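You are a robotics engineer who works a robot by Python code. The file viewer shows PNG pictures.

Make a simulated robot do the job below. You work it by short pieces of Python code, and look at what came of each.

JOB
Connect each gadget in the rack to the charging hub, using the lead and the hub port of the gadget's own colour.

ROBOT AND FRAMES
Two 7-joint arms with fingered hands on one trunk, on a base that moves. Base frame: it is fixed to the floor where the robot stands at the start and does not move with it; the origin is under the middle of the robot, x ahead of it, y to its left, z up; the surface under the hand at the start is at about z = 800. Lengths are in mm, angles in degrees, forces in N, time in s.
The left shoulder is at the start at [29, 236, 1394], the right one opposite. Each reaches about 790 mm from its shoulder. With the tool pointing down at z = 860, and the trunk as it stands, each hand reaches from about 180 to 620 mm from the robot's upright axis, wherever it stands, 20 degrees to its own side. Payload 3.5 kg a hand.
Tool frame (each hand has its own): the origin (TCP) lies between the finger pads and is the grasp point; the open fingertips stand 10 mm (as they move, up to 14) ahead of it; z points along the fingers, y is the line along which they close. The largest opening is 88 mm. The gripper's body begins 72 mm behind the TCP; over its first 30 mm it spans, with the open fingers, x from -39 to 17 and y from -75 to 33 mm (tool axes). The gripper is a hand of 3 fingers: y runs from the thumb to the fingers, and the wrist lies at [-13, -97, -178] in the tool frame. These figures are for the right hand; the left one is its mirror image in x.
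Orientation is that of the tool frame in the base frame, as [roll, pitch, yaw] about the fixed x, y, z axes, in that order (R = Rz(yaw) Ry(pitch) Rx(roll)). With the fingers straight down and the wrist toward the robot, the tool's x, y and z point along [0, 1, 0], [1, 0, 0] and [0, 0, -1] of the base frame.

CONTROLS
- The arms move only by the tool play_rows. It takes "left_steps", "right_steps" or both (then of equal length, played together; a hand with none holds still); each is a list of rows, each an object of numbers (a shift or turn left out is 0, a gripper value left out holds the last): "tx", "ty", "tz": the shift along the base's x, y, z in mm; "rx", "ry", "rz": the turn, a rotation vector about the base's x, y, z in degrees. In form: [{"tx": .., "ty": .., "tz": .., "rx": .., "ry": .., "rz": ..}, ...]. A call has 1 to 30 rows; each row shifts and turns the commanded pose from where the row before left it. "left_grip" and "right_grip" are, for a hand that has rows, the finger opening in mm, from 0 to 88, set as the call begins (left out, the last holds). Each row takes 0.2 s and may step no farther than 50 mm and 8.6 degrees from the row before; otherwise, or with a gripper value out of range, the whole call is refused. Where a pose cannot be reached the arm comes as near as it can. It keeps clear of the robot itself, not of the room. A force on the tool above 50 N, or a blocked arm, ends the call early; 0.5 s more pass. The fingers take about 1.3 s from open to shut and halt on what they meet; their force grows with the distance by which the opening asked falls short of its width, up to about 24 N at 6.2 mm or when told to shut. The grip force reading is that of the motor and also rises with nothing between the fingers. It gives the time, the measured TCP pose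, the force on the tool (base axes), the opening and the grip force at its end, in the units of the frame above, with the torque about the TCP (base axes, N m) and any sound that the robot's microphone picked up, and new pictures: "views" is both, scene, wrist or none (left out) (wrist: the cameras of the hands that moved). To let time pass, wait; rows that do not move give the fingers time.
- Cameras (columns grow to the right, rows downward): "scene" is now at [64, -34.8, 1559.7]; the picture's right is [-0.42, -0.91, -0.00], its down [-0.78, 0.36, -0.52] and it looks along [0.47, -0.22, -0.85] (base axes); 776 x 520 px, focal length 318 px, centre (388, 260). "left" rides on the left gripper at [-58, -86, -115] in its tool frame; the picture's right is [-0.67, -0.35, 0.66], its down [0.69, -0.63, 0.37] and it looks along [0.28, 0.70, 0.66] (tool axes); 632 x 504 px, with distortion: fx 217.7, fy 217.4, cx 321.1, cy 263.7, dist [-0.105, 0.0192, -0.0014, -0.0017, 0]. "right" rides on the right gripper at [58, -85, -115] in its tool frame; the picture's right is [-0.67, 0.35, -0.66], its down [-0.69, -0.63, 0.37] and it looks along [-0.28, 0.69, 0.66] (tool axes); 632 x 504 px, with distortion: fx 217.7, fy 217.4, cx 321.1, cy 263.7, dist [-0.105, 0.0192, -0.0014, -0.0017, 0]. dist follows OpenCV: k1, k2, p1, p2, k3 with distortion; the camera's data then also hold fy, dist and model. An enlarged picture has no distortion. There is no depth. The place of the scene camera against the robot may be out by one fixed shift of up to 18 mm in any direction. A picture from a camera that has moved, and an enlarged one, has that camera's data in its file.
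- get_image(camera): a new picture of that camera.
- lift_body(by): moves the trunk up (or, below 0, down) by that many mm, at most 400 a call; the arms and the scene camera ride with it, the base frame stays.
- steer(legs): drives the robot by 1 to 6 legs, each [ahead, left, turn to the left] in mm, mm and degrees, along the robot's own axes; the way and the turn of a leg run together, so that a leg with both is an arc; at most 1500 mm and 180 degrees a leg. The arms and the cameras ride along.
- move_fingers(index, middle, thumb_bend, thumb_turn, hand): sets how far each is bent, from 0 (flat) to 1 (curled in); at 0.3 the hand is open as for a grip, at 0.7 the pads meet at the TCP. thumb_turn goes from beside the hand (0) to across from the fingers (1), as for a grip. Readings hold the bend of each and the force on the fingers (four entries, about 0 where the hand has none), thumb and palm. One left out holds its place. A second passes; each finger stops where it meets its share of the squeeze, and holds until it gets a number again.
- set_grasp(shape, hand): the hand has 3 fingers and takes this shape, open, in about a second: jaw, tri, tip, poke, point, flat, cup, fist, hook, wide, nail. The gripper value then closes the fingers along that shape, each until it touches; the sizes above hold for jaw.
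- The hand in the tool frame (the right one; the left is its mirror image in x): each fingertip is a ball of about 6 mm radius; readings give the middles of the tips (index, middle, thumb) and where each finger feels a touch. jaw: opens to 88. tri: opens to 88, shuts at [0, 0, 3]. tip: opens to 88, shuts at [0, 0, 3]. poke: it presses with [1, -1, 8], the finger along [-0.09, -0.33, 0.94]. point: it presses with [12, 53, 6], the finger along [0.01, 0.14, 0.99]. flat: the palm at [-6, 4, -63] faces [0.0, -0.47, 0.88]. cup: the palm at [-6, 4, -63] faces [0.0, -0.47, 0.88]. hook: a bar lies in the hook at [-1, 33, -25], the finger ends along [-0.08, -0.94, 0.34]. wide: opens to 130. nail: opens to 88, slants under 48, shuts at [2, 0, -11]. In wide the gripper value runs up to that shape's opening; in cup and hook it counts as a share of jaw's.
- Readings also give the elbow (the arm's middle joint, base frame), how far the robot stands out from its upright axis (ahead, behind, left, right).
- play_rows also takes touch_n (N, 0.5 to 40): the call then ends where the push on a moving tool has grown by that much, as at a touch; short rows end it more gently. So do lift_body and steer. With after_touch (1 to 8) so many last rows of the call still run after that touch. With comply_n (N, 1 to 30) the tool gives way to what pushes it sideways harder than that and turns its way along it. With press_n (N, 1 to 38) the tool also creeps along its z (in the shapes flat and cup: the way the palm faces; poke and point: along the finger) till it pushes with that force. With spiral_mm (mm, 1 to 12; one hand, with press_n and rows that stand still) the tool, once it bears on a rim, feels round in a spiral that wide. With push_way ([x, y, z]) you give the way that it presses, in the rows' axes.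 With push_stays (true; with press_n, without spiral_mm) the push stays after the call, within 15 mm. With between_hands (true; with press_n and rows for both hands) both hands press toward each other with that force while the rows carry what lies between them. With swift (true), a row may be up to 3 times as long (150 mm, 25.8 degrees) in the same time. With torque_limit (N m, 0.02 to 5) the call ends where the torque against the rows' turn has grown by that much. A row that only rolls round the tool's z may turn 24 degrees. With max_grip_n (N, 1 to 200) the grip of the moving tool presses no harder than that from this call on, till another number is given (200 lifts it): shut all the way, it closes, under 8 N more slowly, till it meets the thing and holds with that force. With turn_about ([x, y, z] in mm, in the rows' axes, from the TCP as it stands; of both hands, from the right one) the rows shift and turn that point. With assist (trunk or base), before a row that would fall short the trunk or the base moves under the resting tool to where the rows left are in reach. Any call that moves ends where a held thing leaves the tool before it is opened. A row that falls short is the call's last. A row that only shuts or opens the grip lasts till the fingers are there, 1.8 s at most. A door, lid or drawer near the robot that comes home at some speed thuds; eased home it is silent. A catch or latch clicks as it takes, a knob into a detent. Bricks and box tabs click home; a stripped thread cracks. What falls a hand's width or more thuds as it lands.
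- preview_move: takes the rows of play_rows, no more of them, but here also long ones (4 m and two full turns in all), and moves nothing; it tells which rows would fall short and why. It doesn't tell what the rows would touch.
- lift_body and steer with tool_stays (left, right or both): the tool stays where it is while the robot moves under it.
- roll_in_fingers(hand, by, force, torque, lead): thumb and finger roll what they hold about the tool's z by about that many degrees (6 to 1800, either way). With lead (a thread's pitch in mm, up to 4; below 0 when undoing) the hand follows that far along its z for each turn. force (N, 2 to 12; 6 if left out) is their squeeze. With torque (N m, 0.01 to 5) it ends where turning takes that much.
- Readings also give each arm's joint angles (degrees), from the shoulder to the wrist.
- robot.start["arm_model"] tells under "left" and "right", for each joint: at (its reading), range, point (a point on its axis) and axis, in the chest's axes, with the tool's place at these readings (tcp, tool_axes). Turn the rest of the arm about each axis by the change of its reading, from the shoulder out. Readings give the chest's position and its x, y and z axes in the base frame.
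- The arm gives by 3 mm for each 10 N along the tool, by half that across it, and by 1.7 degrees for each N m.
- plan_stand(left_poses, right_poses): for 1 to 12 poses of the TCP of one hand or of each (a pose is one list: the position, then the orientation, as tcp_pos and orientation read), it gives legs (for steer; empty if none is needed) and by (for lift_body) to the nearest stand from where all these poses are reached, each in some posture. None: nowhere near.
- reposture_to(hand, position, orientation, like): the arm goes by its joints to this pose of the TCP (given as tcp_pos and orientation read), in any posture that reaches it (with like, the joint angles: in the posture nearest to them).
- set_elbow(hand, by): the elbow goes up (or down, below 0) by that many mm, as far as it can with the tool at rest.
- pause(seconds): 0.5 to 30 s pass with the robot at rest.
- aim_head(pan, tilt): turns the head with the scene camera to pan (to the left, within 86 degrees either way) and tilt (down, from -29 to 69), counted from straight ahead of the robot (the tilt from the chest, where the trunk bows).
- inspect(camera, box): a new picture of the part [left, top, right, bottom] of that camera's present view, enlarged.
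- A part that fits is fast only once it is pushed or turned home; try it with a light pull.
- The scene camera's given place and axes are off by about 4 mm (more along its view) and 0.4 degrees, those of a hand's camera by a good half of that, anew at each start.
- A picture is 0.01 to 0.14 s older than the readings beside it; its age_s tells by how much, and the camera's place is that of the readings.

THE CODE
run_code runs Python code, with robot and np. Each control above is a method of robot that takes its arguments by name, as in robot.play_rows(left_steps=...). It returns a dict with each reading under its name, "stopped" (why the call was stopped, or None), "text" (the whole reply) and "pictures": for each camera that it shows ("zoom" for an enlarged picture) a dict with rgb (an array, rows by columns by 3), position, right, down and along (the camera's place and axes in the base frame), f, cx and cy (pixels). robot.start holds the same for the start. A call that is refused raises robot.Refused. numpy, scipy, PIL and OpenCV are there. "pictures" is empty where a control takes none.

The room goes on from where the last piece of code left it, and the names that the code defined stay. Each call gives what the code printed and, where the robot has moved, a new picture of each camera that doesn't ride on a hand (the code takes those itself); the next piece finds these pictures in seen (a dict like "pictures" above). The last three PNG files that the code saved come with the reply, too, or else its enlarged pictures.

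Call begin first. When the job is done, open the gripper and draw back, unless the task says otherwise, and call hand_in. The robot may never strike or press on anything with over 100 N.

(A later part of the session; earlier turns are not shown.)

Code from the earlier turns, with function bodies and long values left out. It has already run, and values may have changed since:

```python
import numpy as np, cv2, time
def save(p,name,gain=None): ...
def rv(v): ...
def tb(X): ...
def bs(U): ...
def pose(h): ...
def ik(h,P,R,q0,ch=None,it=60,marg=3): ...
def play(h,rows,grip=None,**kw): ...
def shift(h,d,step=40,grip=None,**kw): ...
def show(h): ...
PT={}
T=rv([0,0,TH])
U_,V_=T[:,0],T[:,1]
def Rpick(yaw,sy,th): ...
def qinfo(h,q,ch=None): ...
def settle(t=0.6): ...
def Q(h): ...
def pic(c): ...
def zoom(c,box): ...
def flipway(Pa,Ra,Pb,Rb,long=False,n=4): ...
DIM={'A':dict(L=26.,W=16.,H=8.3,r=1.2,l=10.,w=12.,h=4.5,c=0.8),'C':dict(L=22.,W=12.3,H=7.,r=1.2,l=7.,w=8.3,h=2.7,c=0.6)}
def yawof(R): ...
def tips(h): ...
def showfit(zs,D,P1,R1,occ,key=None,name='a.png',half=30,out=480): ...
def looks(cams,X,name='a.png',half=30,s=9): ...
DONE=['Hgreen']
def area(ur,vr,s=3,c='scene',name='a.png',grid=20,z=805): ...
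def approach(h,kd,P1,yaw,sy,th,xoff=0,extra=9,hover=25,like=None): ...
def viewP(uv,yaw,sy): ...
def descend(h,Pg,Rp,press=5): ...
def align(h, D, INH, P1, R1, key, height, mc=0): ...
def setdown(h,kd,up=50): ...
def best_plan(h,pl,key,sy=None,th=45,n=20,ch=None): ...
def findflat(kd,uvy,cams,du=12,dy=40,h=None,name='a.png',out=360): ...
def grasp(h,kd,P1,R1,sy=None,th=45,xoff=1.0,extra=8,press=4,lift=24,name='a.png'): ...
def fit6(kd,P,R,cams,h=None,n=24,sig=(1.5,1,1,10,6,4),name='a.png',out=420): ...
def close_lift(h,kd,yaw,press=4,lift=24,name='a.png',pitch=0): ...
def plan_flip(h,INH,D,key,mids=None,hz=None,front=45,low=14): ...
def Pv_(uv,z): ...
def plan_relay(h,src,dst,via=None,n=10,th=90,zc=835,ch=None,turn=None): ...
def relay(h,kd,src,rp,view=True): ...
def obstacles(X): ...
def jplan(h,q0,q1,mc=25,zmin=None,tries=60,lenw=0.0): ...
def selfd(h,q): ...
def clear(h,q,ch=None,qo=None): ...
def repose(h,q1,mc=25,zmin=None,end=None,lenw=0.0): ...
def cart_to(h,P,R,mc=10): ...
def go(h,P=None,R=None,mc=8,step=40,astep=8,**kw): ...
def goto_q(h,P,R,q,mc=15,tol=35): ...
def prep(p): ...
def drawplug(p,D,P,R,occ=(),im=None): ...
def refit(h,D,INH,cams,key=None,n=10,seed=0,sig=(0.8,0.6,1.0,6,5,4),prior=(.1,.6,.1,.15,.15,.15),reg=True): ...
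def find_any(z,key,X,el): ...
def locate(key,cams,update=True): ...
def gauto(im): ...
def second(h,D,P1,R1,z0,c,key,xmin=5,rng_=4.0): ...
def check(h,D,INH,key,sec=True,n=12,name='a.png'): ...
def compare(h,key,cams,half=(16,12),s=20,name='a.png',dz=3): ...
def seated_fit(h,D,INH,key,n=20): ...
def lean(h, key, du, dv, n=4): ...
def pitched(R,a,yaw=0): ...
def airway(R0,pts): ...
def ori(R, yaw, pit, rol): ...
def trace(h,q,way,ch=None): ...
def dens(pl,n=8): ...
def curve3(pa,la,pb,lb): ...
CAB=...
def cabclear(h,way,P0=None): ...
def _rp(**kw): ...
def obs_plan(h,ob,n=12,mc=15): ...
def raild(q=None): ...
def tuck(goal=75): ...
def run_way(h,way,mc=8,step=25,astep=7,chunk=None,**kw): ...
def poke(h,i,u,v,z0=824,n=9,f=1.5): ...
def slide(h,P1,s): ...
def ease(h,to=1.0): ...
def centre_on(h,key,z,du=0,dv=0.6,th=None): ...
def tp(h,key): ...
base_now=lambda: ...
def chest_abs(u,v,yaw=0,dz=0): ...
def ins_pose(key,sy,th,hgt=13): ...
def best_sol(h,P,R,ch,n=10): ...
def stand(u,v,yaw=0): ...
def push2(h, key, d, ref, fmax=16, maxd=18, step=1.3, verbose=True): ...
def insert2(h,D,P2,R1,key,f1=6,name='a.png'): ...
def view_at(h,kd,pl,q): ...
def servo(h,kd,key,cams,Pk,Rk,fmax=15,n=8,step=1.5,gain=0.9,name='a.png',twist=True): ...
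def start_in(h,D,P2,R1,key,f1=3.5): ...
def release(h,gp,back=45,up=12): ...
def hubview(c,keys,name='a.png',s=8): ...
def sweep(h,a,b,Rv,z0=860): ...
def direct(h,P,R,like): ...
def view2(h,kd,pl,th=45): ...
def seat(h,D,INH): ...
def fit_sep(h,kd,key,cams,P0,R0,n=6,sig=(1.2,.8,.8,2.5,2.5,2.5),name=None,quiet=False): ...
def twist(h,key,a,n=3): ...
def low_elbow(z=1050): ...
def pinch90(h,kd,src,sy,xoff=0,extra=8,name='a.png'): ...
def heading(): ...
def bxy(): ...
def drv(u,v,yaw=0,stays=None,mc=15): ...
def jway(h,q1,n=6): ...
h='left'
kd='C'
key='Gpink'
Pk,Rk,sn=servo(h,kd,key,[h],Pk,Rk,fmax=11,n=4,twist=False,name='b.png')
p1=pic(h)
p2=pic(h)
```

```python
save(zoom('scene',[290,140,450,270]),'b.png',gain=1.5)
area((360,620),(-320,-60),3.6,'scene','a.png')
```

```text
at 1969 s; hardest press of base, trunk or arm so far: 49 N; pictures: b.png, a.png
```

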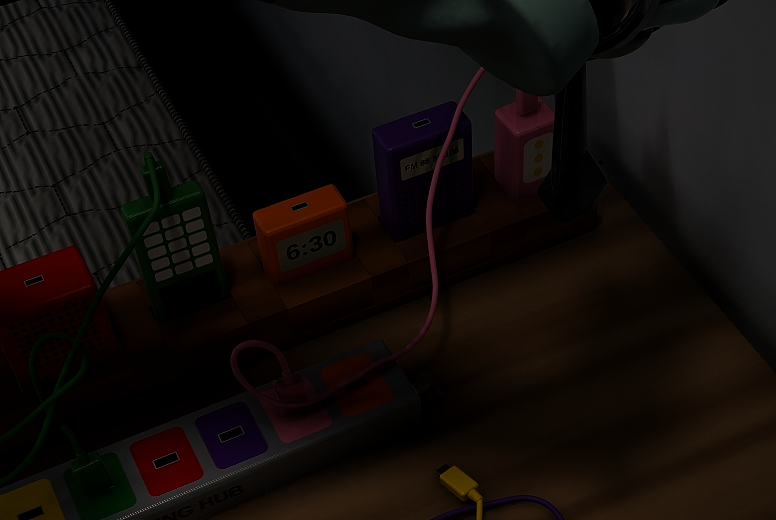

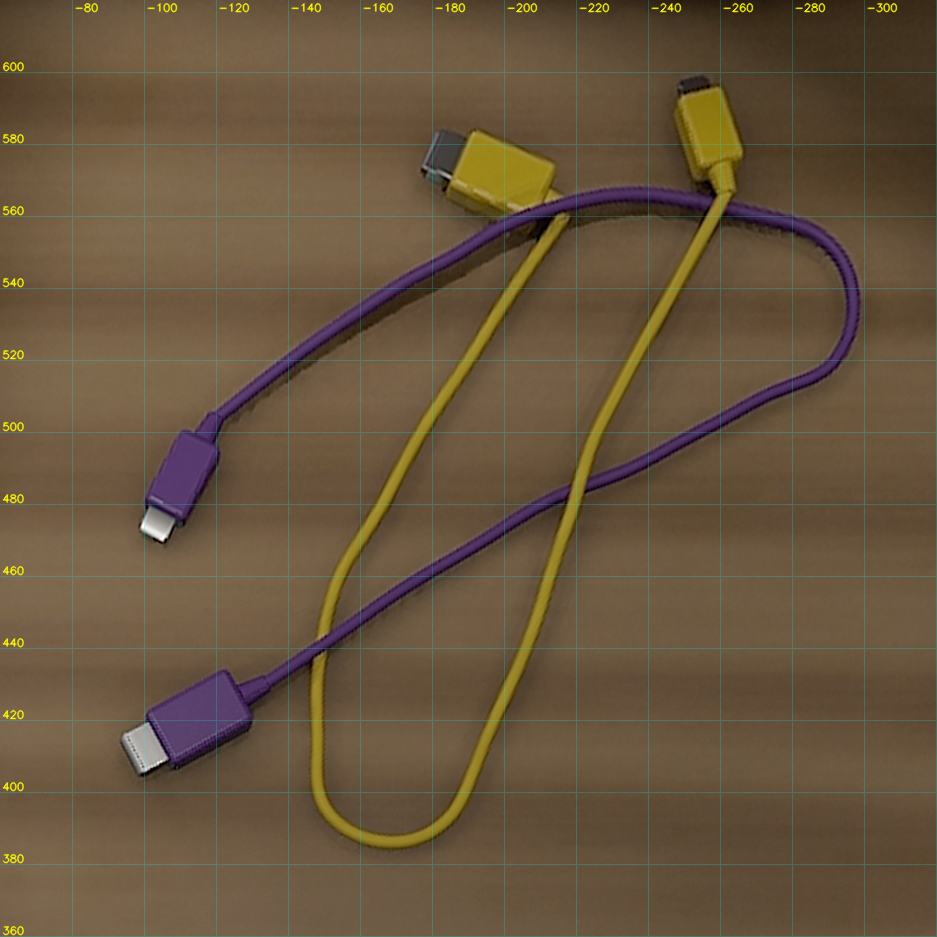

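```python
CAB['pink']=np.array([[762,-401,925],[760,-395,955],[745,-370,950],[715,-335,890],[680,-290,840],[650,-240,850],[635,-190,875],[650,-160,900],[656,-180,900],[656,-188,865.]])
src=(583,-256,10);rp=plan_relay('left',src,(412,-375,-75),via=[(520,-345)],n=14)
for x in rp[:4]: print(x[0],x[1],np.round(x[2]),len(x[3]),x[4:])
print([ (tb(P).round(),tb(R[:,1]).round(2)) for P,R in rp[0][3]])
```

```text
relay -1 [ 29.  76. -52. 113.  56. -46.  53.] [ 54.  35. -71.  66. 125. -64. -63.] ((19.161855807136973, 'cam-forearm'), 35)
relay -1 [ 52.  82. -83. 114.  44. -35.  69.] [  88.   24. -143.   65.   15.   44.   37.] ((29.469647649476173, 'palm-hub'), 3)
22.00872109510123 -1 [ 29.  76. -52. 113.  56. -46.  53.] 4 ((19.161855807136973, 'cam-forearm'), 35, array([ 54.14,  35.24, -71.01,  65.61, 124.73, -64.35, -63.29]))
4.706910981774505 -1 [ 52.  82. -83. 114.  44. -35.  69.] 4 ((29.469647649476173, 'palm-hub'), 3, array([  88.45,   23.85, -143.4 ,   64.95,   14.84,   44.08,   37.23]))
4.512971742107483 -1 [ 45.  81. -73. 114.  48. -38.  64.] 4 ((29.470035506560613, 'palm-hub'), 3, array([  88.53,   23.74, -143.63,   64.95,   15.2 ,   44.16,   37.  ]))
3.1601747718988675 -1 [  8.  52. -15. 112.  64. -71.  32.] 4 ((1.598097318358647, 'cam-forearm'), 36, array([ 41.22,  26.28, -41.94,  65.06, 106.24, -85.2 , -54.66]))
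[(array([ 540., -316.,  835.]), array([-0.31, -0.95, -0.  ])), (array([ 520., -345.,  835.]), array([-0.53, -0.85,  0.  ])), (array([ 483., -355.,  835.]), array([-0.73, -0.69,  0.  ])), (array([ 412., -375.,  835.]), array([-0.97, -0.26, -0.  ]))]
at 1969 s; hardest press of base, trunk or arm so far: 49 N; pictures: none, as the robot has not moved
```

```python
kd='C';D=DIM[kd]
Rv=Rpick(src[2],-1,90);Ph,Rh=pose(h)
way=[(bs([570,-300,1010]),Rv),(bs([560,-262,930]),Rv)]
trace(h,Q(h),way);print(cabclear(h,way))
run_way(h,way,step=25,astep=7);show(h)
go(h,viewP(src[:2],src[2],-1)+[0,0,8],Rv,step=15);settle(.5)
P1,R1=findflat(kd,src,[h],du=6,dy=15,h=h,name='b.png');show(h)
```

```text
[ 570. -300. 1010.] True (63, 'cam-forearm') 25 [ 70.  86. -80. 119.  73. -49.  60.]
[ 560. -262.  930.] True (144, 'thumb-plugHpink') 23 [ 57.  84. -81. 121.  51. -42.  71.]
[(172, 'pink', 'knuckle'), (122, 'pink', 'thumb')]
left tb [ 558.71 -261.42  930.  ] z [-0. -0. -1.] y [ 0.17 -0.99  0.  ] F [-1.5, 0.3, -1.6] w 19.4 ff [0.0, 0.0, 0.0, 0.0, 0.0, 0.0] q [ 56.  85. -80. 122.  51. -42.  70.] elb [ 636.   75. 1247.]
found C [ 576.95 -256.92] 17.5 [0.68 0.67 0.67]
left tb [ 556.   -280.52  846.6 ] z [-0. -0. -1.] y [ 0.17 -0.98  0.  ] F [0.4, 0.2, 0.2] w 19.4 ff [0.0, 0.1, 0.0, 0.0, 0.0, 0.0] q [ 50.  73. -82. 109.  37. -39.  76.] elb [ 633.   42. 1189.]
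at 1974 s; hardest press of base, trunk or arm so far: 49 N; pictures: scene, b.png
```

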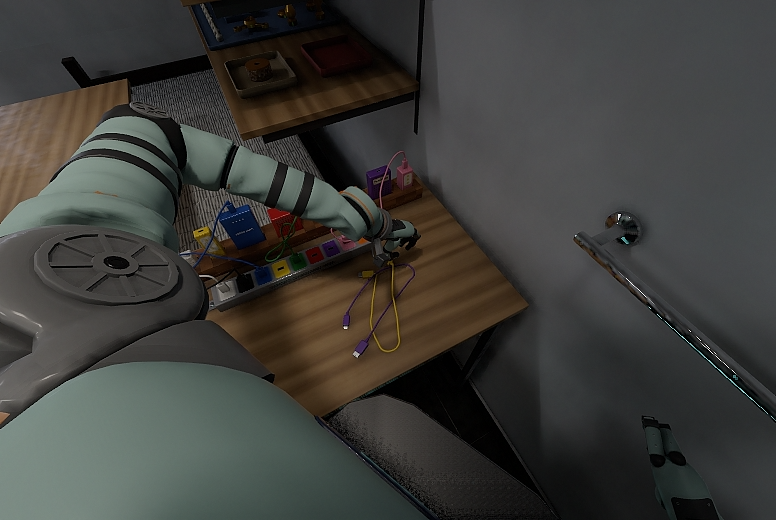

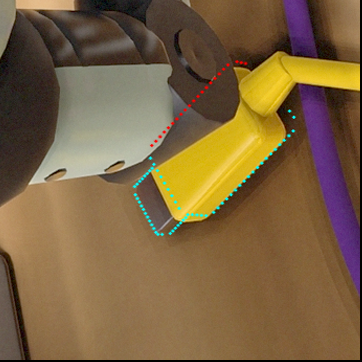

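```python
go(h,bs([598,-268,846]),Rv,step=12);settle(.5)
P1,R1=findflat(kd,(579,-257,14),[h],du=6,dy=15,h=h,name='b.png');P6,R6=fit6(kd,P1,R1,[h],h=h,n=10,sig=(1.5,1,1,10,6,4))
```

```text
found C [ 578.93 -257.37] 17.0 [0.77 0.77 0.76]
fit6 [ 578.66 -257.2   805.78] [ 3.4  7.7 13.9] [0.86 0.85 0.85]
at 1975 s; hardest press of base, trunk or arm so far: 49 N; pictures: scene, b.png, a.png
```

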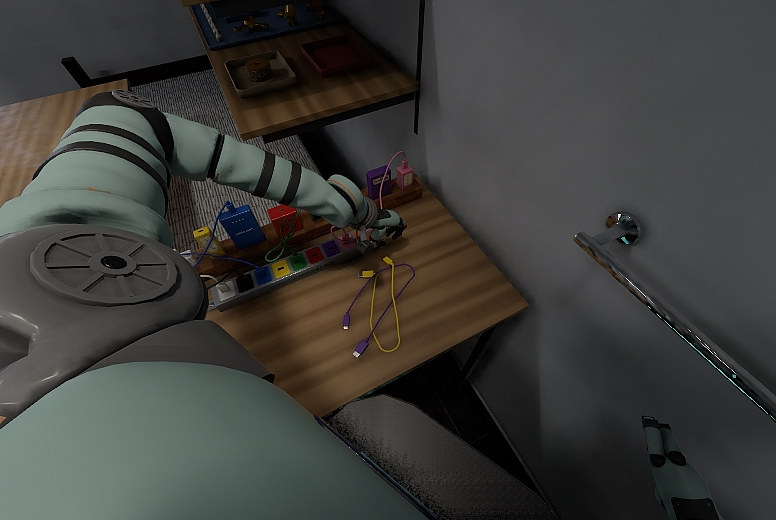

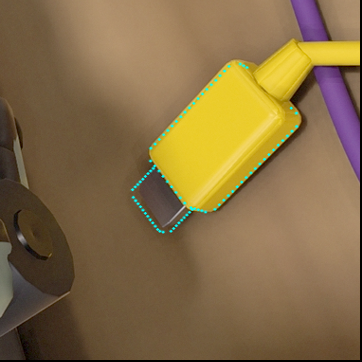

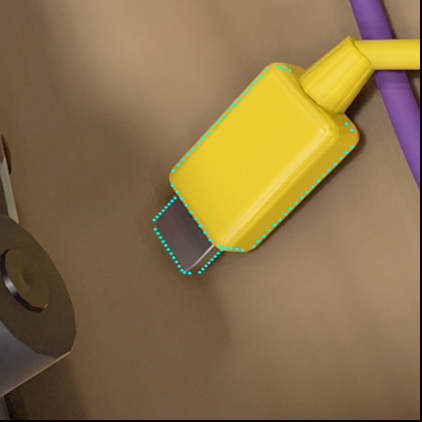

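```python
Pg,Rp=approach(h,kd,P6,14,-1,90,xoff=2,extra=8);descend(h,Pg,Rp,press=5)
assert (tips(h)@T)[[0,2],2].max()<810.3
INH=close_lift(h,kd,14,press=6,lift=18);show(h)
```

```text
tips [ 583.14 -271.99  806.11  575.46 -240.    805.58] F [ 0.73 -0.74  4.76] [3.8, 0.0, 0.0, 0.1, 0.5, 0.0]
closed [ 581.28 -265.42  805.06  577.98 -244.67  808.22] 10.2 [13.3, 0.0, 0.0, 0.0, 9.3, 0.0]
fit [0.98 0.98 0.86] [0.98] moved [-1.83 -1.17  0.37] [13.1  5.2  4.4] tips [[1.1, -10.1, 0.5], [3.3, 10.5, -0.5]] reg []
 w 7.1 21.5
left tb [ 582.88 -254.65  809.3 ] z [ 0. -0. -1.] y [ 0.24 -0.97  0.01] F [0.8, 0.2, -1.3] w 7.1 ff [21.5, 0.1, 0.0, 0.0, 21.4, 0.0] q [ 40.  72. -77. 104.  30. -35.  78.] elb [ 626.   63. 1164.]
at 1988 s; hardest press of base, trunk or arm so far: 49 N; pictures: scene, a.png
```

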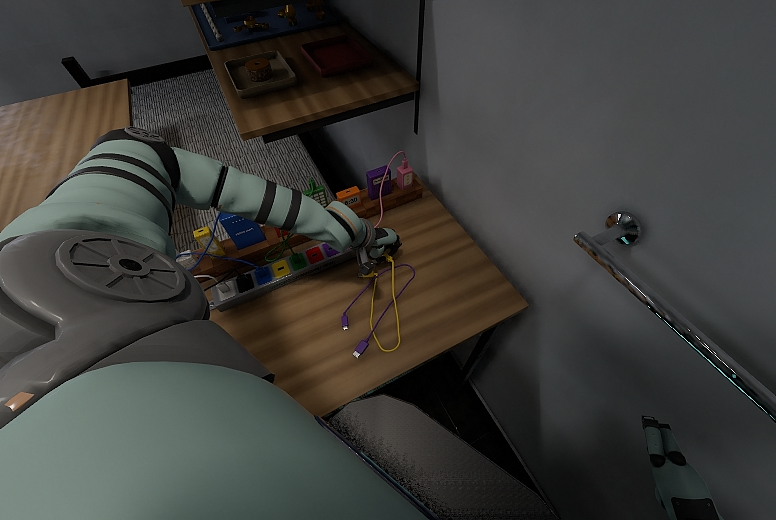

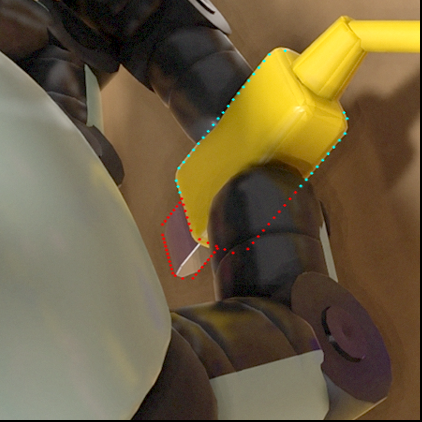

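```python
Ph,Rh=pose(h)
way=[(np.r_[Ph[:2],845],Rh),(bs([545,-320,845]),Rpick(-15,-1,90)),(bs([480,-365,840]),Rpick(-42,-1,90)),(bs([415,-385,825]),Rpick(-65,-1,90))]
trace(h,Q(h),way)
run_way(h,way,step=12,astep=6,mc=3);settle(.6);show(h)
area((340,640),(-440,-60),2.6,'scene','a.png')
```

```text
[ 583. -255.  845.] True (64, 'knuckle-hub') 35 [ 44.  76. -78. 109.  35. -38.  77.]
[ 545. -320.  845.] True (72, 'thumb-hub') 37 [  73.   65. -110.   96.   61.  -10.   32.]
[ 480. -365.  840.] True (75, 'thumb-table') 3 [  95.   39. -144.   83.   48.   24.   36.]
[ 415. -385.  825.] True (60, 'thumb-table') 3 [  93.   27. -144.   72.   25.   37.   41.]
left tb [ 415.   -384.49  826.8 ] z [ 0.  0. -1.] y [-0.91 -0.42 -0.01] F [-0.2, 0.1, 0.0] w 7.6 ff [22.6, 0.0, 0.1, 0.0, 22.7, 0.0] q [  93.   28. -142.   74.   22.   35.   43.] elb [ 508. -200. 1249.]
at 1996 s; hardest press of base, trunk or arm so far: 49 N; pictures: scene, a.png
```

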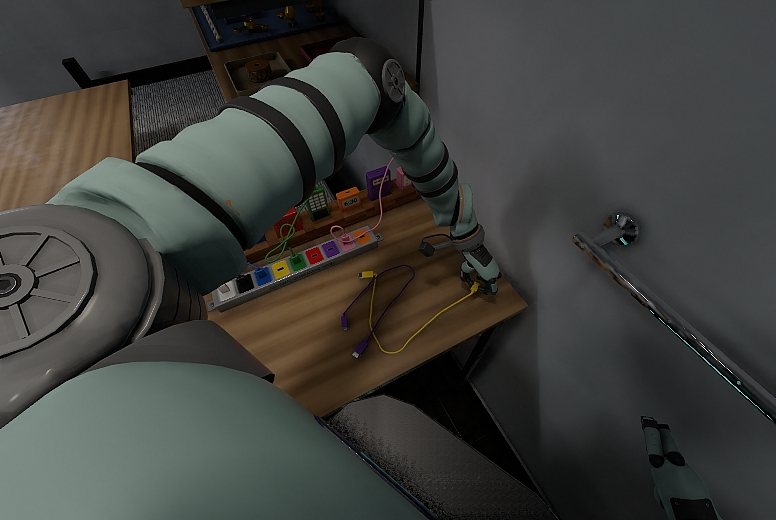

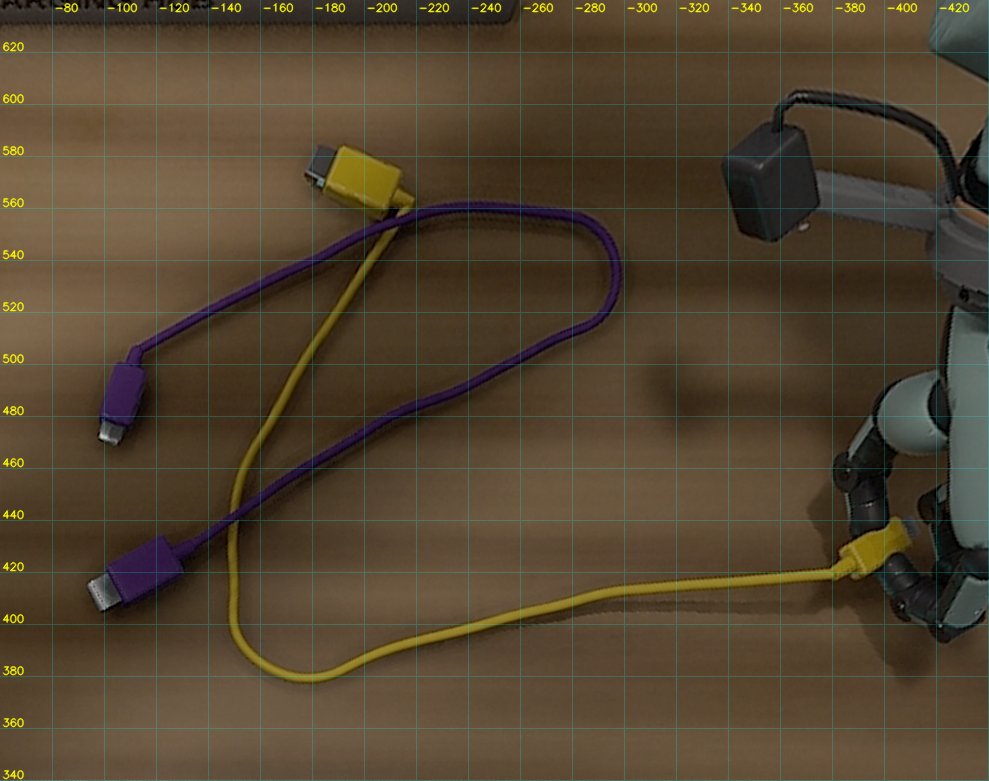

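```python
setdown(h,kd,up=70);show(h)
for s in [None,(103,-10,-72),(103,0,-82)]:
    ch=chest_abs(*s) if s else None;print(s,clear('right',Q('right'),ch))
    o=best_plan('left',(485,-107,168),'Gpurple',ch=ch,n=20)
    o=best_plan('left',(418,-116,120),'Hpurple',ch=ch,n=20)
```

```text
STOP stopped in row 6 (left hand): the force on the tool changed by as much as was asked; the commanded pose now lies on the row's line, as far along as the tool got
left tb [ 416.26 -385.59  879.3 ] z [ 0.  0. -1.] y [-0.91 -0.42 -0.01] F [0.3, 1.3, -0.7] w 22.5 ff [0.0, 0.0, 0.0, 0.0, 0.0, 0.1] q [  98.   37. -135.   82.    5.   32.   58.] elb [ 534. -181. 1284.]
None (67.0373584879315, 'cam-trunk')
False [ -5.  73. -27. 103. 147. -61. -27.] [ 38.  66. -50.  89.  30. -51.  29.] ((9.019021960710546, 'wrist-plugHgreen'), (38.5526274557223, 'thumb-Gpurple'), 14)
False [ -6.  73. -26. 103. 146. -61. -26.] [ 38.  65. -49.  89.  30. -52.  29.] ((9.018937399308015, 'wrist-plugHgreen'), (38.55262690723034, 'thumb-Gpurple'), 15)
False [  60.   68. -101.  100.  161.  -68.  -48.] [  70.   76. -133.  118.   -1.  -78.  110.] ((15.015284489411044, 'cam-forearm'), (21.504078550720195, 'cam-forearm'), 3)
(103, -10, -72) (67.03735848793147, 'cam-trunk')
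False [-29.  63.  -1. 104. 141. -69. -22.] [ 16.  72. -30.  96.  29. -52.  29.] ((9.017291667522258, 'wrist-plugHgreen'), (28.488132051391844, 'cam-forearm'), 13)
False [-29.  59.   3. 104. 138. -74. -18.] [ 14.  70. -26.  96.  30. -53.  26.] ((9.016077472830162, 'wrist-plugHgreen'), (26.48788604787171, 'cam-forearm'), 13)
(103, 0, -82) (67.03735848793158, 'cam-trunk')
False [-46.  62.   7. 106. 148. -63. -33.] [ -3.  85. -23. 101.  24. -48.  48.] ((9.01911857418024, 'wrist-plugHgreen'), (38.55505290485303, 'thumb-Gpurple'), 3)
False [-46.  63.   6. 106. 149. -62. -34.] [ -3.  85. -23. 101.  24. -48.  48.] ((9.019553737190748, 'wrist-plugHgreen'), (38.55505304059639, 'thumb-Gpurple'), 3)
at 2003 s; hardest press of base, trunk or arm so far: 49 N; pictures: scene
```

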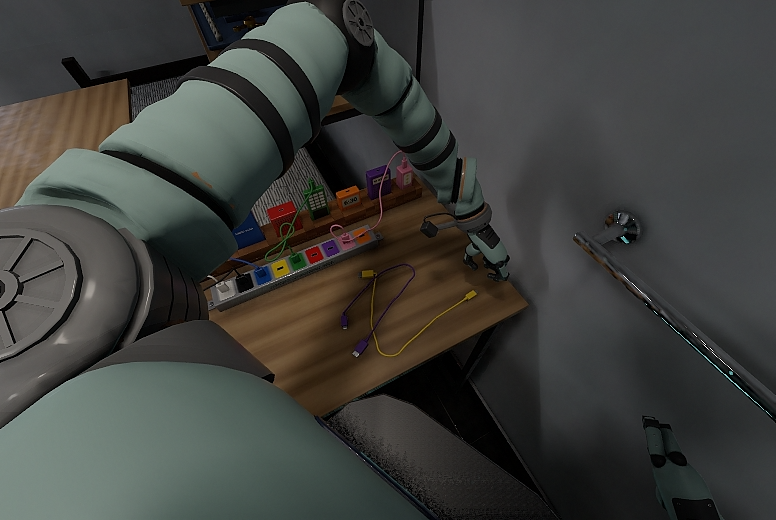

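```python
for th in (52,60):
    print(th);o=best_plan('left',(485,-107,168),'Gpurple',th=th,n=24)
    P=bs([485,-107,800]);R=Rpick(168,1,th);print(cabclear('left',[(P,R)],(P+[0,0,40],R)))
    P,R=ins_pose('Gpurple',-1,th);print(tb(R[:,2]).round(2),cabclear('left',[(P,R)],(P+[0,0,14],R)))
print({k:np.round(v).tolist() for k,v in CAB.items() if k=='green'})
```

```text
52
False [-14.  62.  -9. 108. 128. -69. -14.] [ 31.  60. -40.  90.  21. -56.  26.] ((20.468560431930882, 'cam-forearm'), (31.220423396019086, 'cam-forearm'), 15)
False [  8.  86. -51. 109. 155. -41. -46.] [ 48.  69. -68.  91.  20. -54.  46.] ((28.339231944652497, 'wrist-plugHgreen'), (35.99271494653054, 'thumb-Gpurple'), 5)
[(-21, 'green', 'wrist')]
[ 0.79  0.   -0.62] [(3, 'pink', 'knuckle')]
60
False [-17.  65.  -9. 114. 118. -62. -14.] [ 31.  59. -44.  91.   9. -59.  32.] ((26.353525815165668, 'cam-forearm'), (32.982092561176614, 'thumb-Gpurple'), 12)
False [-16.  69. -13. 114. 120. -56. -17.] [ 33.  60. -47.  91.  10. -59.  34.] ((28.965897279349434, 'cam-forearm'), (32.98207862690172, 'thumb-Gpurple'), 12)
[(3, 'green', 'wrist')]
[ 0.87 -0.   -0.5 ] [(2, 'pink', 'knuckle')]
{'green': [[657.0, -66.0, 858.0], [659.0, -64.0, 883.0], [667.0, -60.0, 894.0], [680.0, -58.0, 908.0], [689.0, -64.0, 919.0], [690.0, -74.0, 922.0], [683.0, -84.0, 919.0], [670.0, -84.0, 915.0], [662.0, -72.0, 912.0], [655.0, -47.0, 905.0], [655.0, -24.0, 893.0], [647.0, -13.0, 886.0], [638.0, -21.0, 886.0], [639.0, -38.0, 894.0], [654.0, -57.0, 904.0], [673.0, -77.0, 918.0], [699.0, -105.0, 931.0], [721.0, -133.0, 937.0], [740.0, -157.0, 942.0], [760.0, -161.0, 953.0]]}
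at 2003 s; hardest press of base, trunk or arm so far: 49 N; pictures: none, as the robot has not moved
```

```python
kd='C';D=DIM[kd];key='Gpurple';pl=(485,-107,168);TH=60
shift(h,bs([20,40,90]),step=25)
Pv=viewP(pl[:2],pl[2],1);Rv=Rpick(pl[2],1,TH)
qh,ok=ik(h,Pv+bs([-30,-20,110]),Rv,np.array([-16,69,-13,114,120,-56,-17.]));print(ok,qh.round(),clear(h,qh),qinfo(h,qh))
trace(h,qh,[(Pv+bs([-30,0,30]),Rv),(Pv,Rv)])
Ph,Rh=pose(h);print('cart');trace(h,Q(h),flipway(Ph,Rh,Pv+bs([-30,-20,110]),Rv,False,5)+[(Pv,Rv)])
```

```text
True [ -7.  78. -11. 121. 124. -57.  -2.] (37.1926092160611, 'cam-forearm') (np.float64(22.753073087716174), array([ 591.31,  202.07, 1162.35]), array([ 600.38,  -77.34, 1095.75]))
[ 483. -131.  868.] True (33, 'cam-forearm') 25 [-10.  68. -16. 113. 118. -56. -12.]
[ 513. -131.  838.] True (28, 'cam-forearm') 36 [ -7.  64. -18. 103. 122. -61. -20.]
cart
[ 446. -307.  963.] True (93, 'knuckle-rail') 8 [ 110.   58. -139.  105.   -1.   30.   70.]
[ 455. -268.  959.] True (127, 'knuckle-rail') 6 [ 109.   66. -141.  111.    3.   27.   73.]
[ 464. -229.  956.] True (165, 'knuckle-rail') 3 [ 107.   74. -144.  116.    6.   25.   75.]
[ 473. -190.  952.] True (165, 'wrist-plugGgreen') 3 [ 104.   83. -144.  120.    2.   24.   83.]
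[ 483. -151.  948.] True (157, 'wrist-plugGblue') 3 [ 100.   93. -144.  122.   -4.   24.   92.]
[ 513. -131.  838.] True (55, 'wrist7-plugHgreen') 12 [  66.   83. -123.  104.   10.   30.   67.]
at 2004 s; hardest press of base, trunk or arm so far: 49 N; pictures: scene
```

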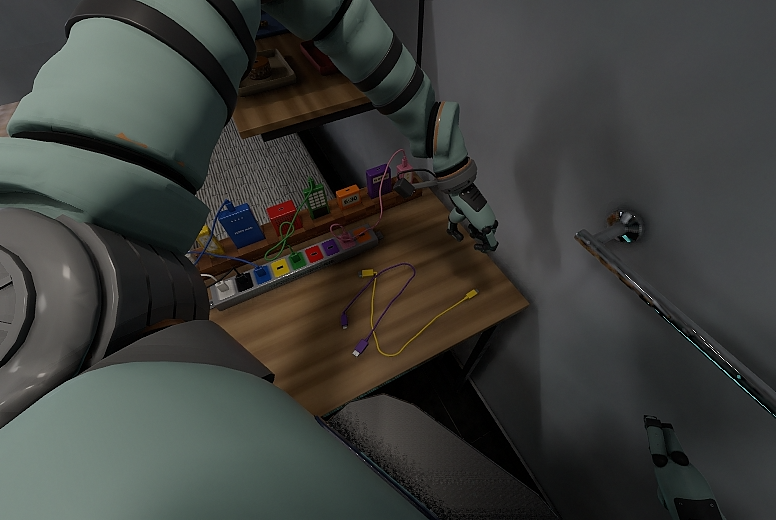

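```python
run_way(h,flipway(Ph,Rh,Pv+bs([-30,-20,70]),Rv,False,5),step=25,chunk=5);show(h)
play(h,[{}]*2,grip=20)
P1,R1,rl=view2(h,kd,pl,th=TH);print(rl);show(h)
Rp=Rpick(yawof(R1),1,TH);Pg=P1+[0,0,-5];Pt,Rt=ins_pose(key,-1,TH,25)
way=[(Pg,Rp),(Pg+[0,0,70],Rp)]+flipway(Pg+[0,0,70],Rp,bs([560,-280,945]),Rt,False,5)+[(Pt-U_*55,Rt),(Pt,Rt),(Pt-[0,0,25],Rt)]
trace(h,Q(h),way);print(cabclear(h,way))
```

```text
left tb [ 481.15 -149.95  908.  ] z [-0.49  0.1  -0.87] y [-0.2  -0.98 -0.  ] F [0.5, -0.3, -0.9] w 22.5 ff [0.1, 0.1, 0.1, 0.0, 0.0, 0.0] q [  81.   89. -130.  118.    4.   22.   82.] elb [ 633.   78. 1295.]
found C [ 484.29 -106.53] 162.9 [0.98 0.98 0.98]
fit6 [ 484.44 -106.38  805.38] [ -4.6   0.6 163.1] [0.99 0.99 0.99]
-4.612184124936987
left tb [ 511.77 -129.46  838.3 ] z [-0.49  0.1  -0.86] y [-0.2  -0.98  0.  ] F [0.7, -0.4, -0.1] w 20.2 ff [0.0, 0.0, 0.0, 0.0, 0.0, 0.0] q [  63.   83. -120.  104.    9.   29.   68.] elb [ 634.   71. 1244.]
[ 484. -107.  800.] True (28, 'thumb-table') 29 [  55.   78. -117.  102.   10.   28.   61.]
[ 484. -107.  870.] True (63, 'thumb-table') 20 [  71.   88. -127.  114.    3.   27.   71.]
[ 499. -141.  885.] True (109, 'thumb-table') 18 [  80.   90. -129.  125.    6.   -1.   79.]
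[ 515. -176.  900.] True (129, 'knuckle-table') 12 [  85.   86. -129.  132.   12.  -32.   85.]
[ 530. -211.  915.] True (74, 'cam-forearm') 9 [  86.   77. -126.  135.   21.  -63.   93.]
[ 545. -245.  930.] True (73, 'cam-forearm') 9 [  84.   66. -122.  133.   33.  -92.  100.]
[ 560. -280.  945.] True (116, 'wrist-trunk') 14 [  80.   55. -118.  125.   43. -118.  106.]
[ 716. -327.  931.] True (69, 'cam-forearm') 18 [  86.   60. -129.   98.   22.  -73.   92.]
[ 771. -327.  931.] True (32, 'thumb-Gpurple') 16 [  86.   61. -131.   89.   15.  -61.   91.]
[ 771. -327.  906.] True (11, 'thumb-Gpurple') 17 [  82.   58. -130.   85.   13.  -61.   93.]
[(-1, 'green', 'wrist'), (11, 'green', 'wrist'), (68, 'green', 'wrist7'), (112, 'pink', 'flange'), (129, 'pink', 'thumb'), (135, 'pink', 'thumb'), (142, 'pink', 'thumb'), (55, 'pink', 'knuckle'), (9, 'pink', 'knuckle'), (-5, 'pink', 'knuckle')]
at 2011 s; hardest press of base, trunk or arm so far: 49 N; pictures: scene, b.png
```

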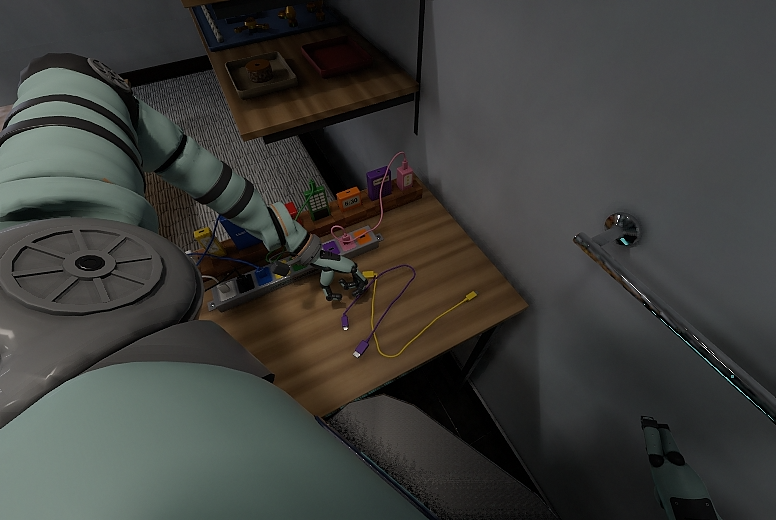

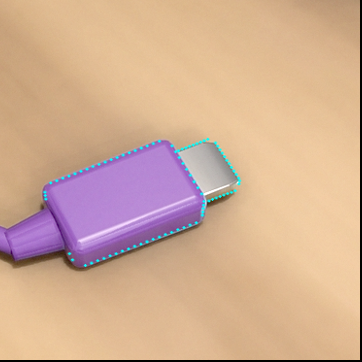

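```python
INH=grasp(h,kd,P1,R1,th=56,xoff=-1.5);show(h);print('in-hand angle',np.degrees(np.arccos(INH[1][2,0])))
```

```text
STOP stopped in row 9 (left hand): the force on the tool changed by as much as was asked; the commanded pose now lies on the row's line, as far along as the tool got
tips [ 480.96 -123.59  806.01  490.68  -91.43  806.67] F [0.26 0.32 3.53] [1.2, 0.0, 0.0, 0.1, 2.5, 0.1]
 touches [[481.7, -123.3, 800.5], None, [490.5, -90.5, 799.7]]
closed [ 483.08 -116.55  806.85  489.93  -95.54  807.46] 9.8 [10.7, 0.0, 0.0, 0.0, 8.8, 0.0]
fit [0.98 0.98 0.98] [0.97] moved [ 0.13  0.59 -1.32] [-2.9  3.9  1. ] tips [[0.0, 10.5, 2.2], [-1.8, -11.5, 2.2]] reg []
 w 7.0 9.3
left tb [ 481.75 -105.13  818.1 ] z [-0.53  0.17 -0.83] y [-0.3  -0.95 -0.  ] F [-0.5, -0.2, -1.0] w 7.0 ff [9.3, 0.1, 0.1, 0.0, 9.4, 0.0] q [  59.   80. -120.  103.    6.   33.   65.] elb [ 637.   62. 1228.]
in-hand angle 52.424456981984754
at 2025 s; hardest press of base, trunk or arm so far: 49 N; pictures: scene, a.png
```

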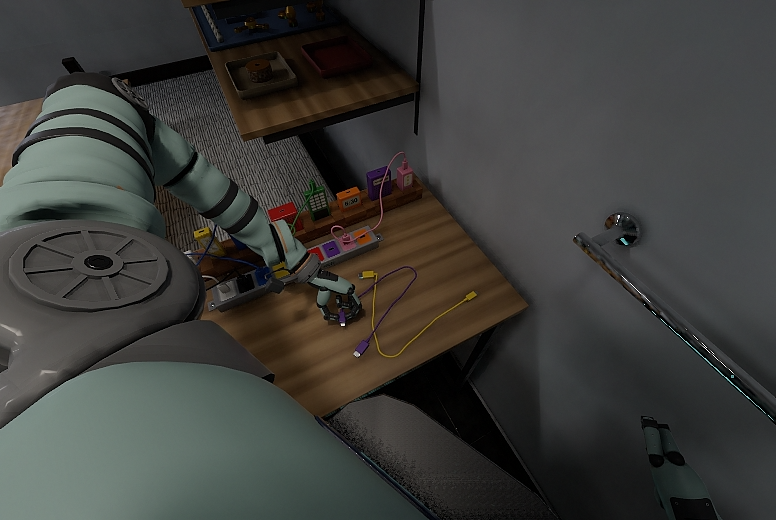

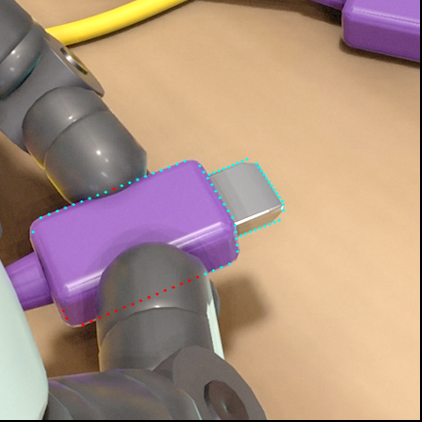

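```python
fp=plan_flip(h,INH,D,key,mids=[[570,-290,945],[590,-300,945]],hz=880,front=55,low=16)
trace(h,Q(h),fp[0][2])
run_way(h,fp[0][2][:-1],step=18,astep=6,chunk=5);play(h,[{}]*2,max_grip_n=14);settle(.6);show(h)
INH,P1,R1,zs,occ=refit(h,D,INH,[h],key,n=16);showfit(zs,D,P1,R1,occ,key,name='a.png',half=35)
save(pic(h),'b.png')
```

```text
14.924285891150362 False (array([  89.,   59., -138.,   86.,    9.,  -48.,   96.]), (21.54012770946722, 'thumb-Gpurple'), 7)
11.806453471048258 False (array([  90.,   59., -139.,   86.,    9.,  -48.,   97.]), (21.540143106561175, 'thumb-Gpurple'), 6)
[ 482. -105.  880.] True (71, 'wrist7-plugHgreen') 19 [  72.   88. -128.  113.   -1.   32.   74.]
[ 504. -151.  896.] True (112, 'flange-plugHgreen') 12 [  88.   89. -135.  124.   -0.    0.   87.]
[ 526. -198.  912.] True (138, 'knuckle-table') 7 [  97.   81. -139.  131.   10.  -34.   94.]
[ 548. -244.  929.] True (75, 'cam-forearm') 8 [  97.   68. -136.  131.   24.  -67.  101.]
[ 570. -290.  945.] True (143, 'wrist-trunk') 13 [  94.   55. -131.  125.   38.  -97.  106.]
[ 714. -329.  941.] True (74, 'cam-forearm') 9 [  96.   60. -138.  100.   19.  -59.   95.]
[ 769. -329.  941.] True (46, 'thumb-Gpurple') 8 [  94.   61. -139.   90.   11.  -47.   94.]
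left tb [ 714.29 -329.13  942.6 ] z [ 0.79 -0.03 -0.61] y [-0.05 -1.   -0.01] F [-0.1, 0.3, 0.4] w 5.9 ff [7.6, 0.1, 0.0, 0.1, 7.6, 0.0] q [  86.   68. -122.  101.   19.  -60.   82.] elb [ 625.  -39. 1281.]
fit [0.68 0.68 0.68] [0.68] moved [ 0.59  0.41 -1.33] [ 7.3 -2.2 -2.8] tips [[0.6, 9.4, 2.3], [-2.0, -10.9, 4.3]] reg [array([0.5 , 0.32, 1.  ])]
  tip-port [-55.72   1.31  17.68] ang [ 7.5 -2.2 -2.4]
at 2036 s; hardest press of base, trunk or arm so far: 49 N; pictures: scene, a.png, b.png
```

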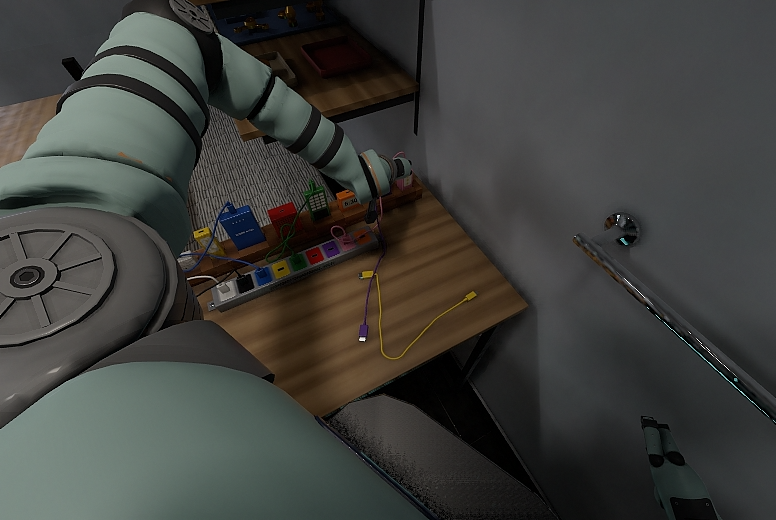

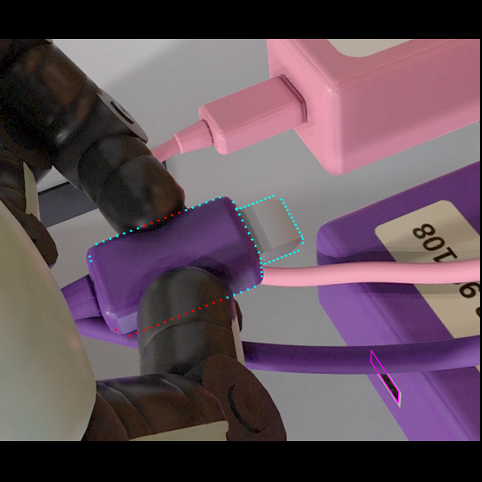

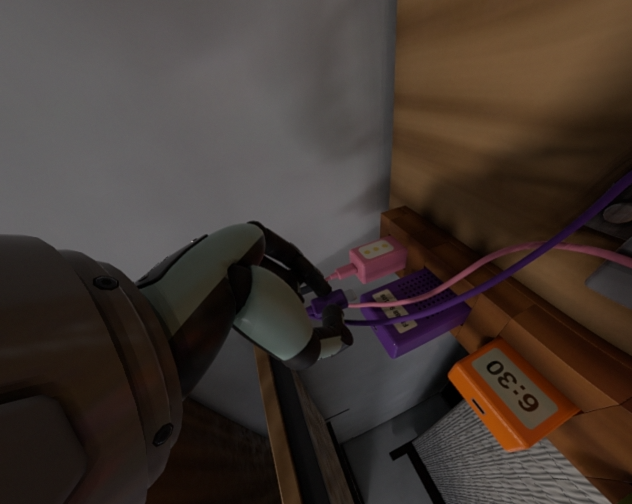

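```python
shift(h,bs([0,40,14]),step=8);shift(h,bs([62,0,0]),step=6,touch_n=2.5);settle(.6);save(pic(h),'b.png')
looks([h],pose(h)[0]+[0,0,-15],'a.png',half=50,s=8);show(h)
```

```text
left tb [ 775.52 -288.87  954.4 ] z [ 0.79 -0.03 -0.61] y [-0.05 -1.   -0.01] F [0.4, -0.3, 0.0] w 5.9 ff [7.5, 0.0, 0.0, 0.0, 7.5, 0.1] q [  85.   76. -123.   98.    9.  -48.   80.] elb [ 628.    3. 1292.]
at 2042 s; hardest press of base, trunk or arm so far: 49 N; pictures: scene, b.png, a.png
```

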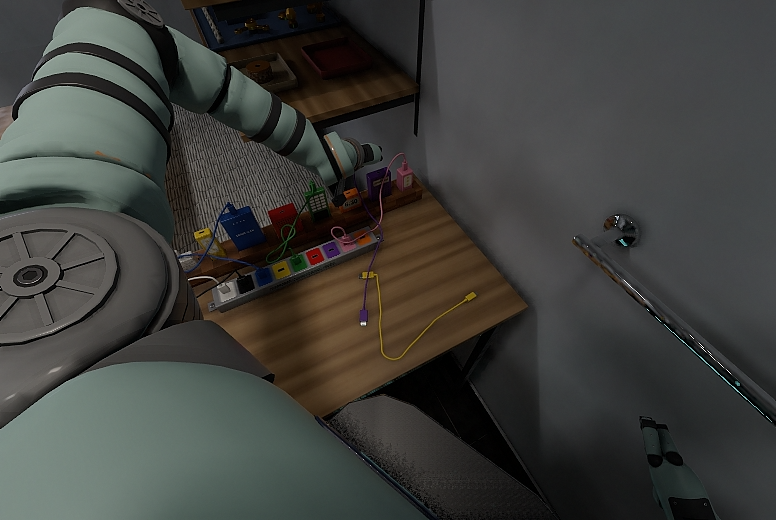

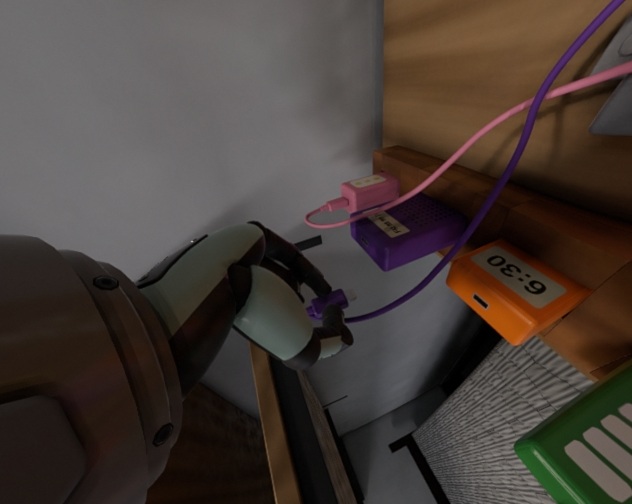

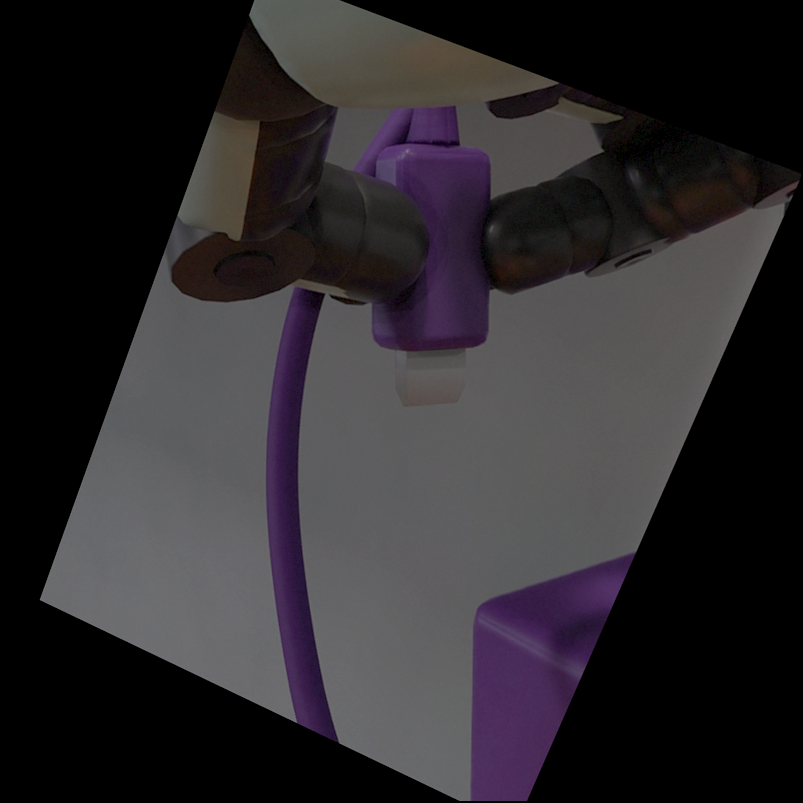

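```python
INH,P1,R1,zs,occ=refit(h,D,INH,[h],key,n=16,reg=False)
shift(h,bs([-3,-38,0]),step=5,touch_n=2.5)
INH,P1,R1,zs,occ=refit(h,D,INH,[h],key,n=16)
align(h,D,INH,P1,R1@rv([-2,0,0]),key,12)
INH,P1,R1,P2=check(h,D,INH,key,sec=False,n=16,name='b.png');looks([h],PT[key]+[0,0,10],'a.png',half=50,s=8);show(h)
```

```text
fit [0.77 0.77 0.75] [0.77] moved [-0.18 -0.54  0.93] [-6.2 -0.6  0.7] tips [[0.9, 9.8, 2.4], [-0.6, -11.1, 2.0]] reg []
  tip-port [ 4.59 40.63 30.1 ] ang [ 1.1 -2.9 -1.8]
fit [0.73 0.73 0.72] [0.72] moved [-0.06 -0.29  0.43] [-2.3 -0.1 -0.3] tips [[0.9, 10.0, 2.4], [-0.5, -10.8, 1.2]] reg [array([-0.28, -0.73,  0.45])]
  tip-port [ 2.18  1.93 30.41] ang [-1.1 -3.1 -2.1]
fit [0.77 0.76 0.76] [0.76] moved [ 0.04  0.19 -0.22] [-1.  -0.4 -0.2] tips [[0.8, 9.7, 2.8], [-0.5, -11.1, 1.2]] reg [array([-0.26, -0.46,  0.34])]
  tip-port [ 0.42  0.58 12.9 ] ang [ 1.  -0.6  0. ]
left tb [ 769.85 -330.16  938.  ] z [ 0.82 -0.11 -0.57] y [-0.11 -0.99  0.03] F [-0.1, -0.1, 0.5] w 5.9 ff [7.6, 0.0, 0.1, 0.0, 7.4, 0.0] q [  81.   69. -120.   91.    3.  -49.   84.] elb [ 629.  -26. 1265.]
at 2047 s; hardest press of base, trunk or arm so far: 49 N; pictures: scene, b.png, a.png
```

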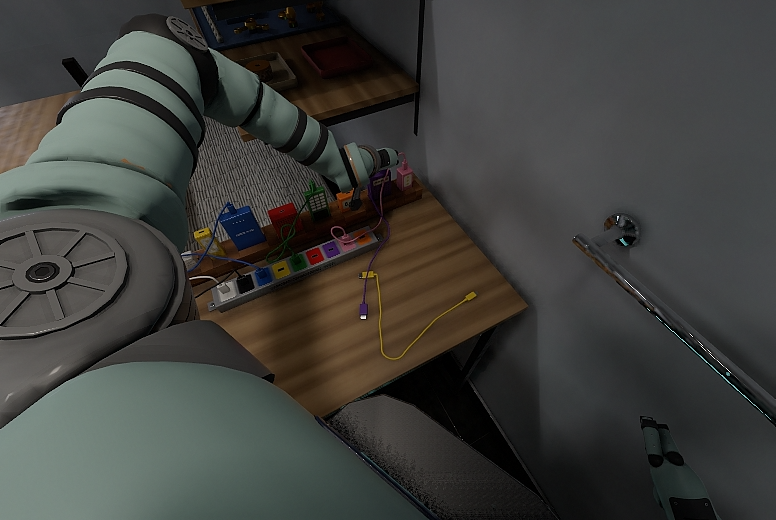

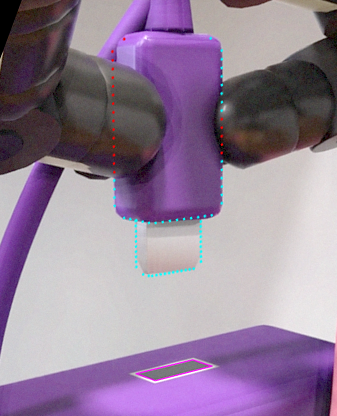

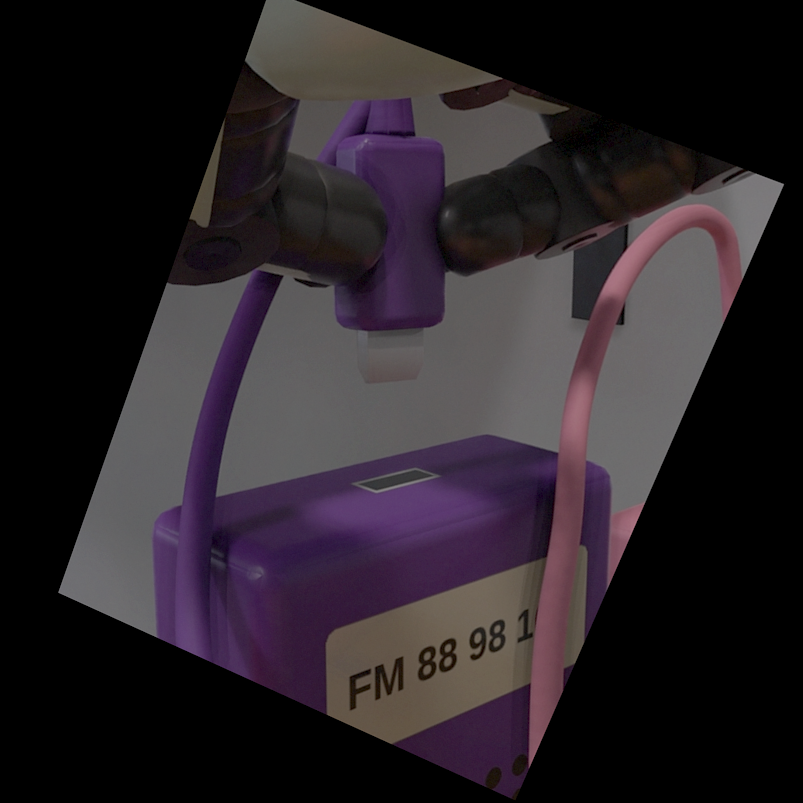

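```python
shift(h,bs([-0.4,-0.2,-9]),step=2);play(h,[{}]*3);settle(.5)
INH,P1,R1,P2=check(h,D,INH,key,sec=False,n=16,name='b.png');print(tp(h,key))
compare(h,key,[h],half=(14,18),s=22,dz=9)
```

```text
fit [0.84 0.84 0.84] [0.84] moved [ 0.19 -0.03  0.06] [-1.8 -3.1 -2.2] tips [[0.4, 9.7, 3.0], [-0.2, -11.1, 0.8]] reg [array([-0.14, -0.03, -0.37])]
  tip-port [-1.81  1.76  3.13] ang [-0.7 -3.7 -2.2]
[[-3.4, -9.8, 18.9], [-1.4, 10.9, 20.2]]
left right is [-0.65 -0.76  0.  ] view [ 0.75 -0.64 -0.17]
at 2053 s; hardest press of base, trunk or arm so far: 49 N; pictures: scene, b.png, a.png
```

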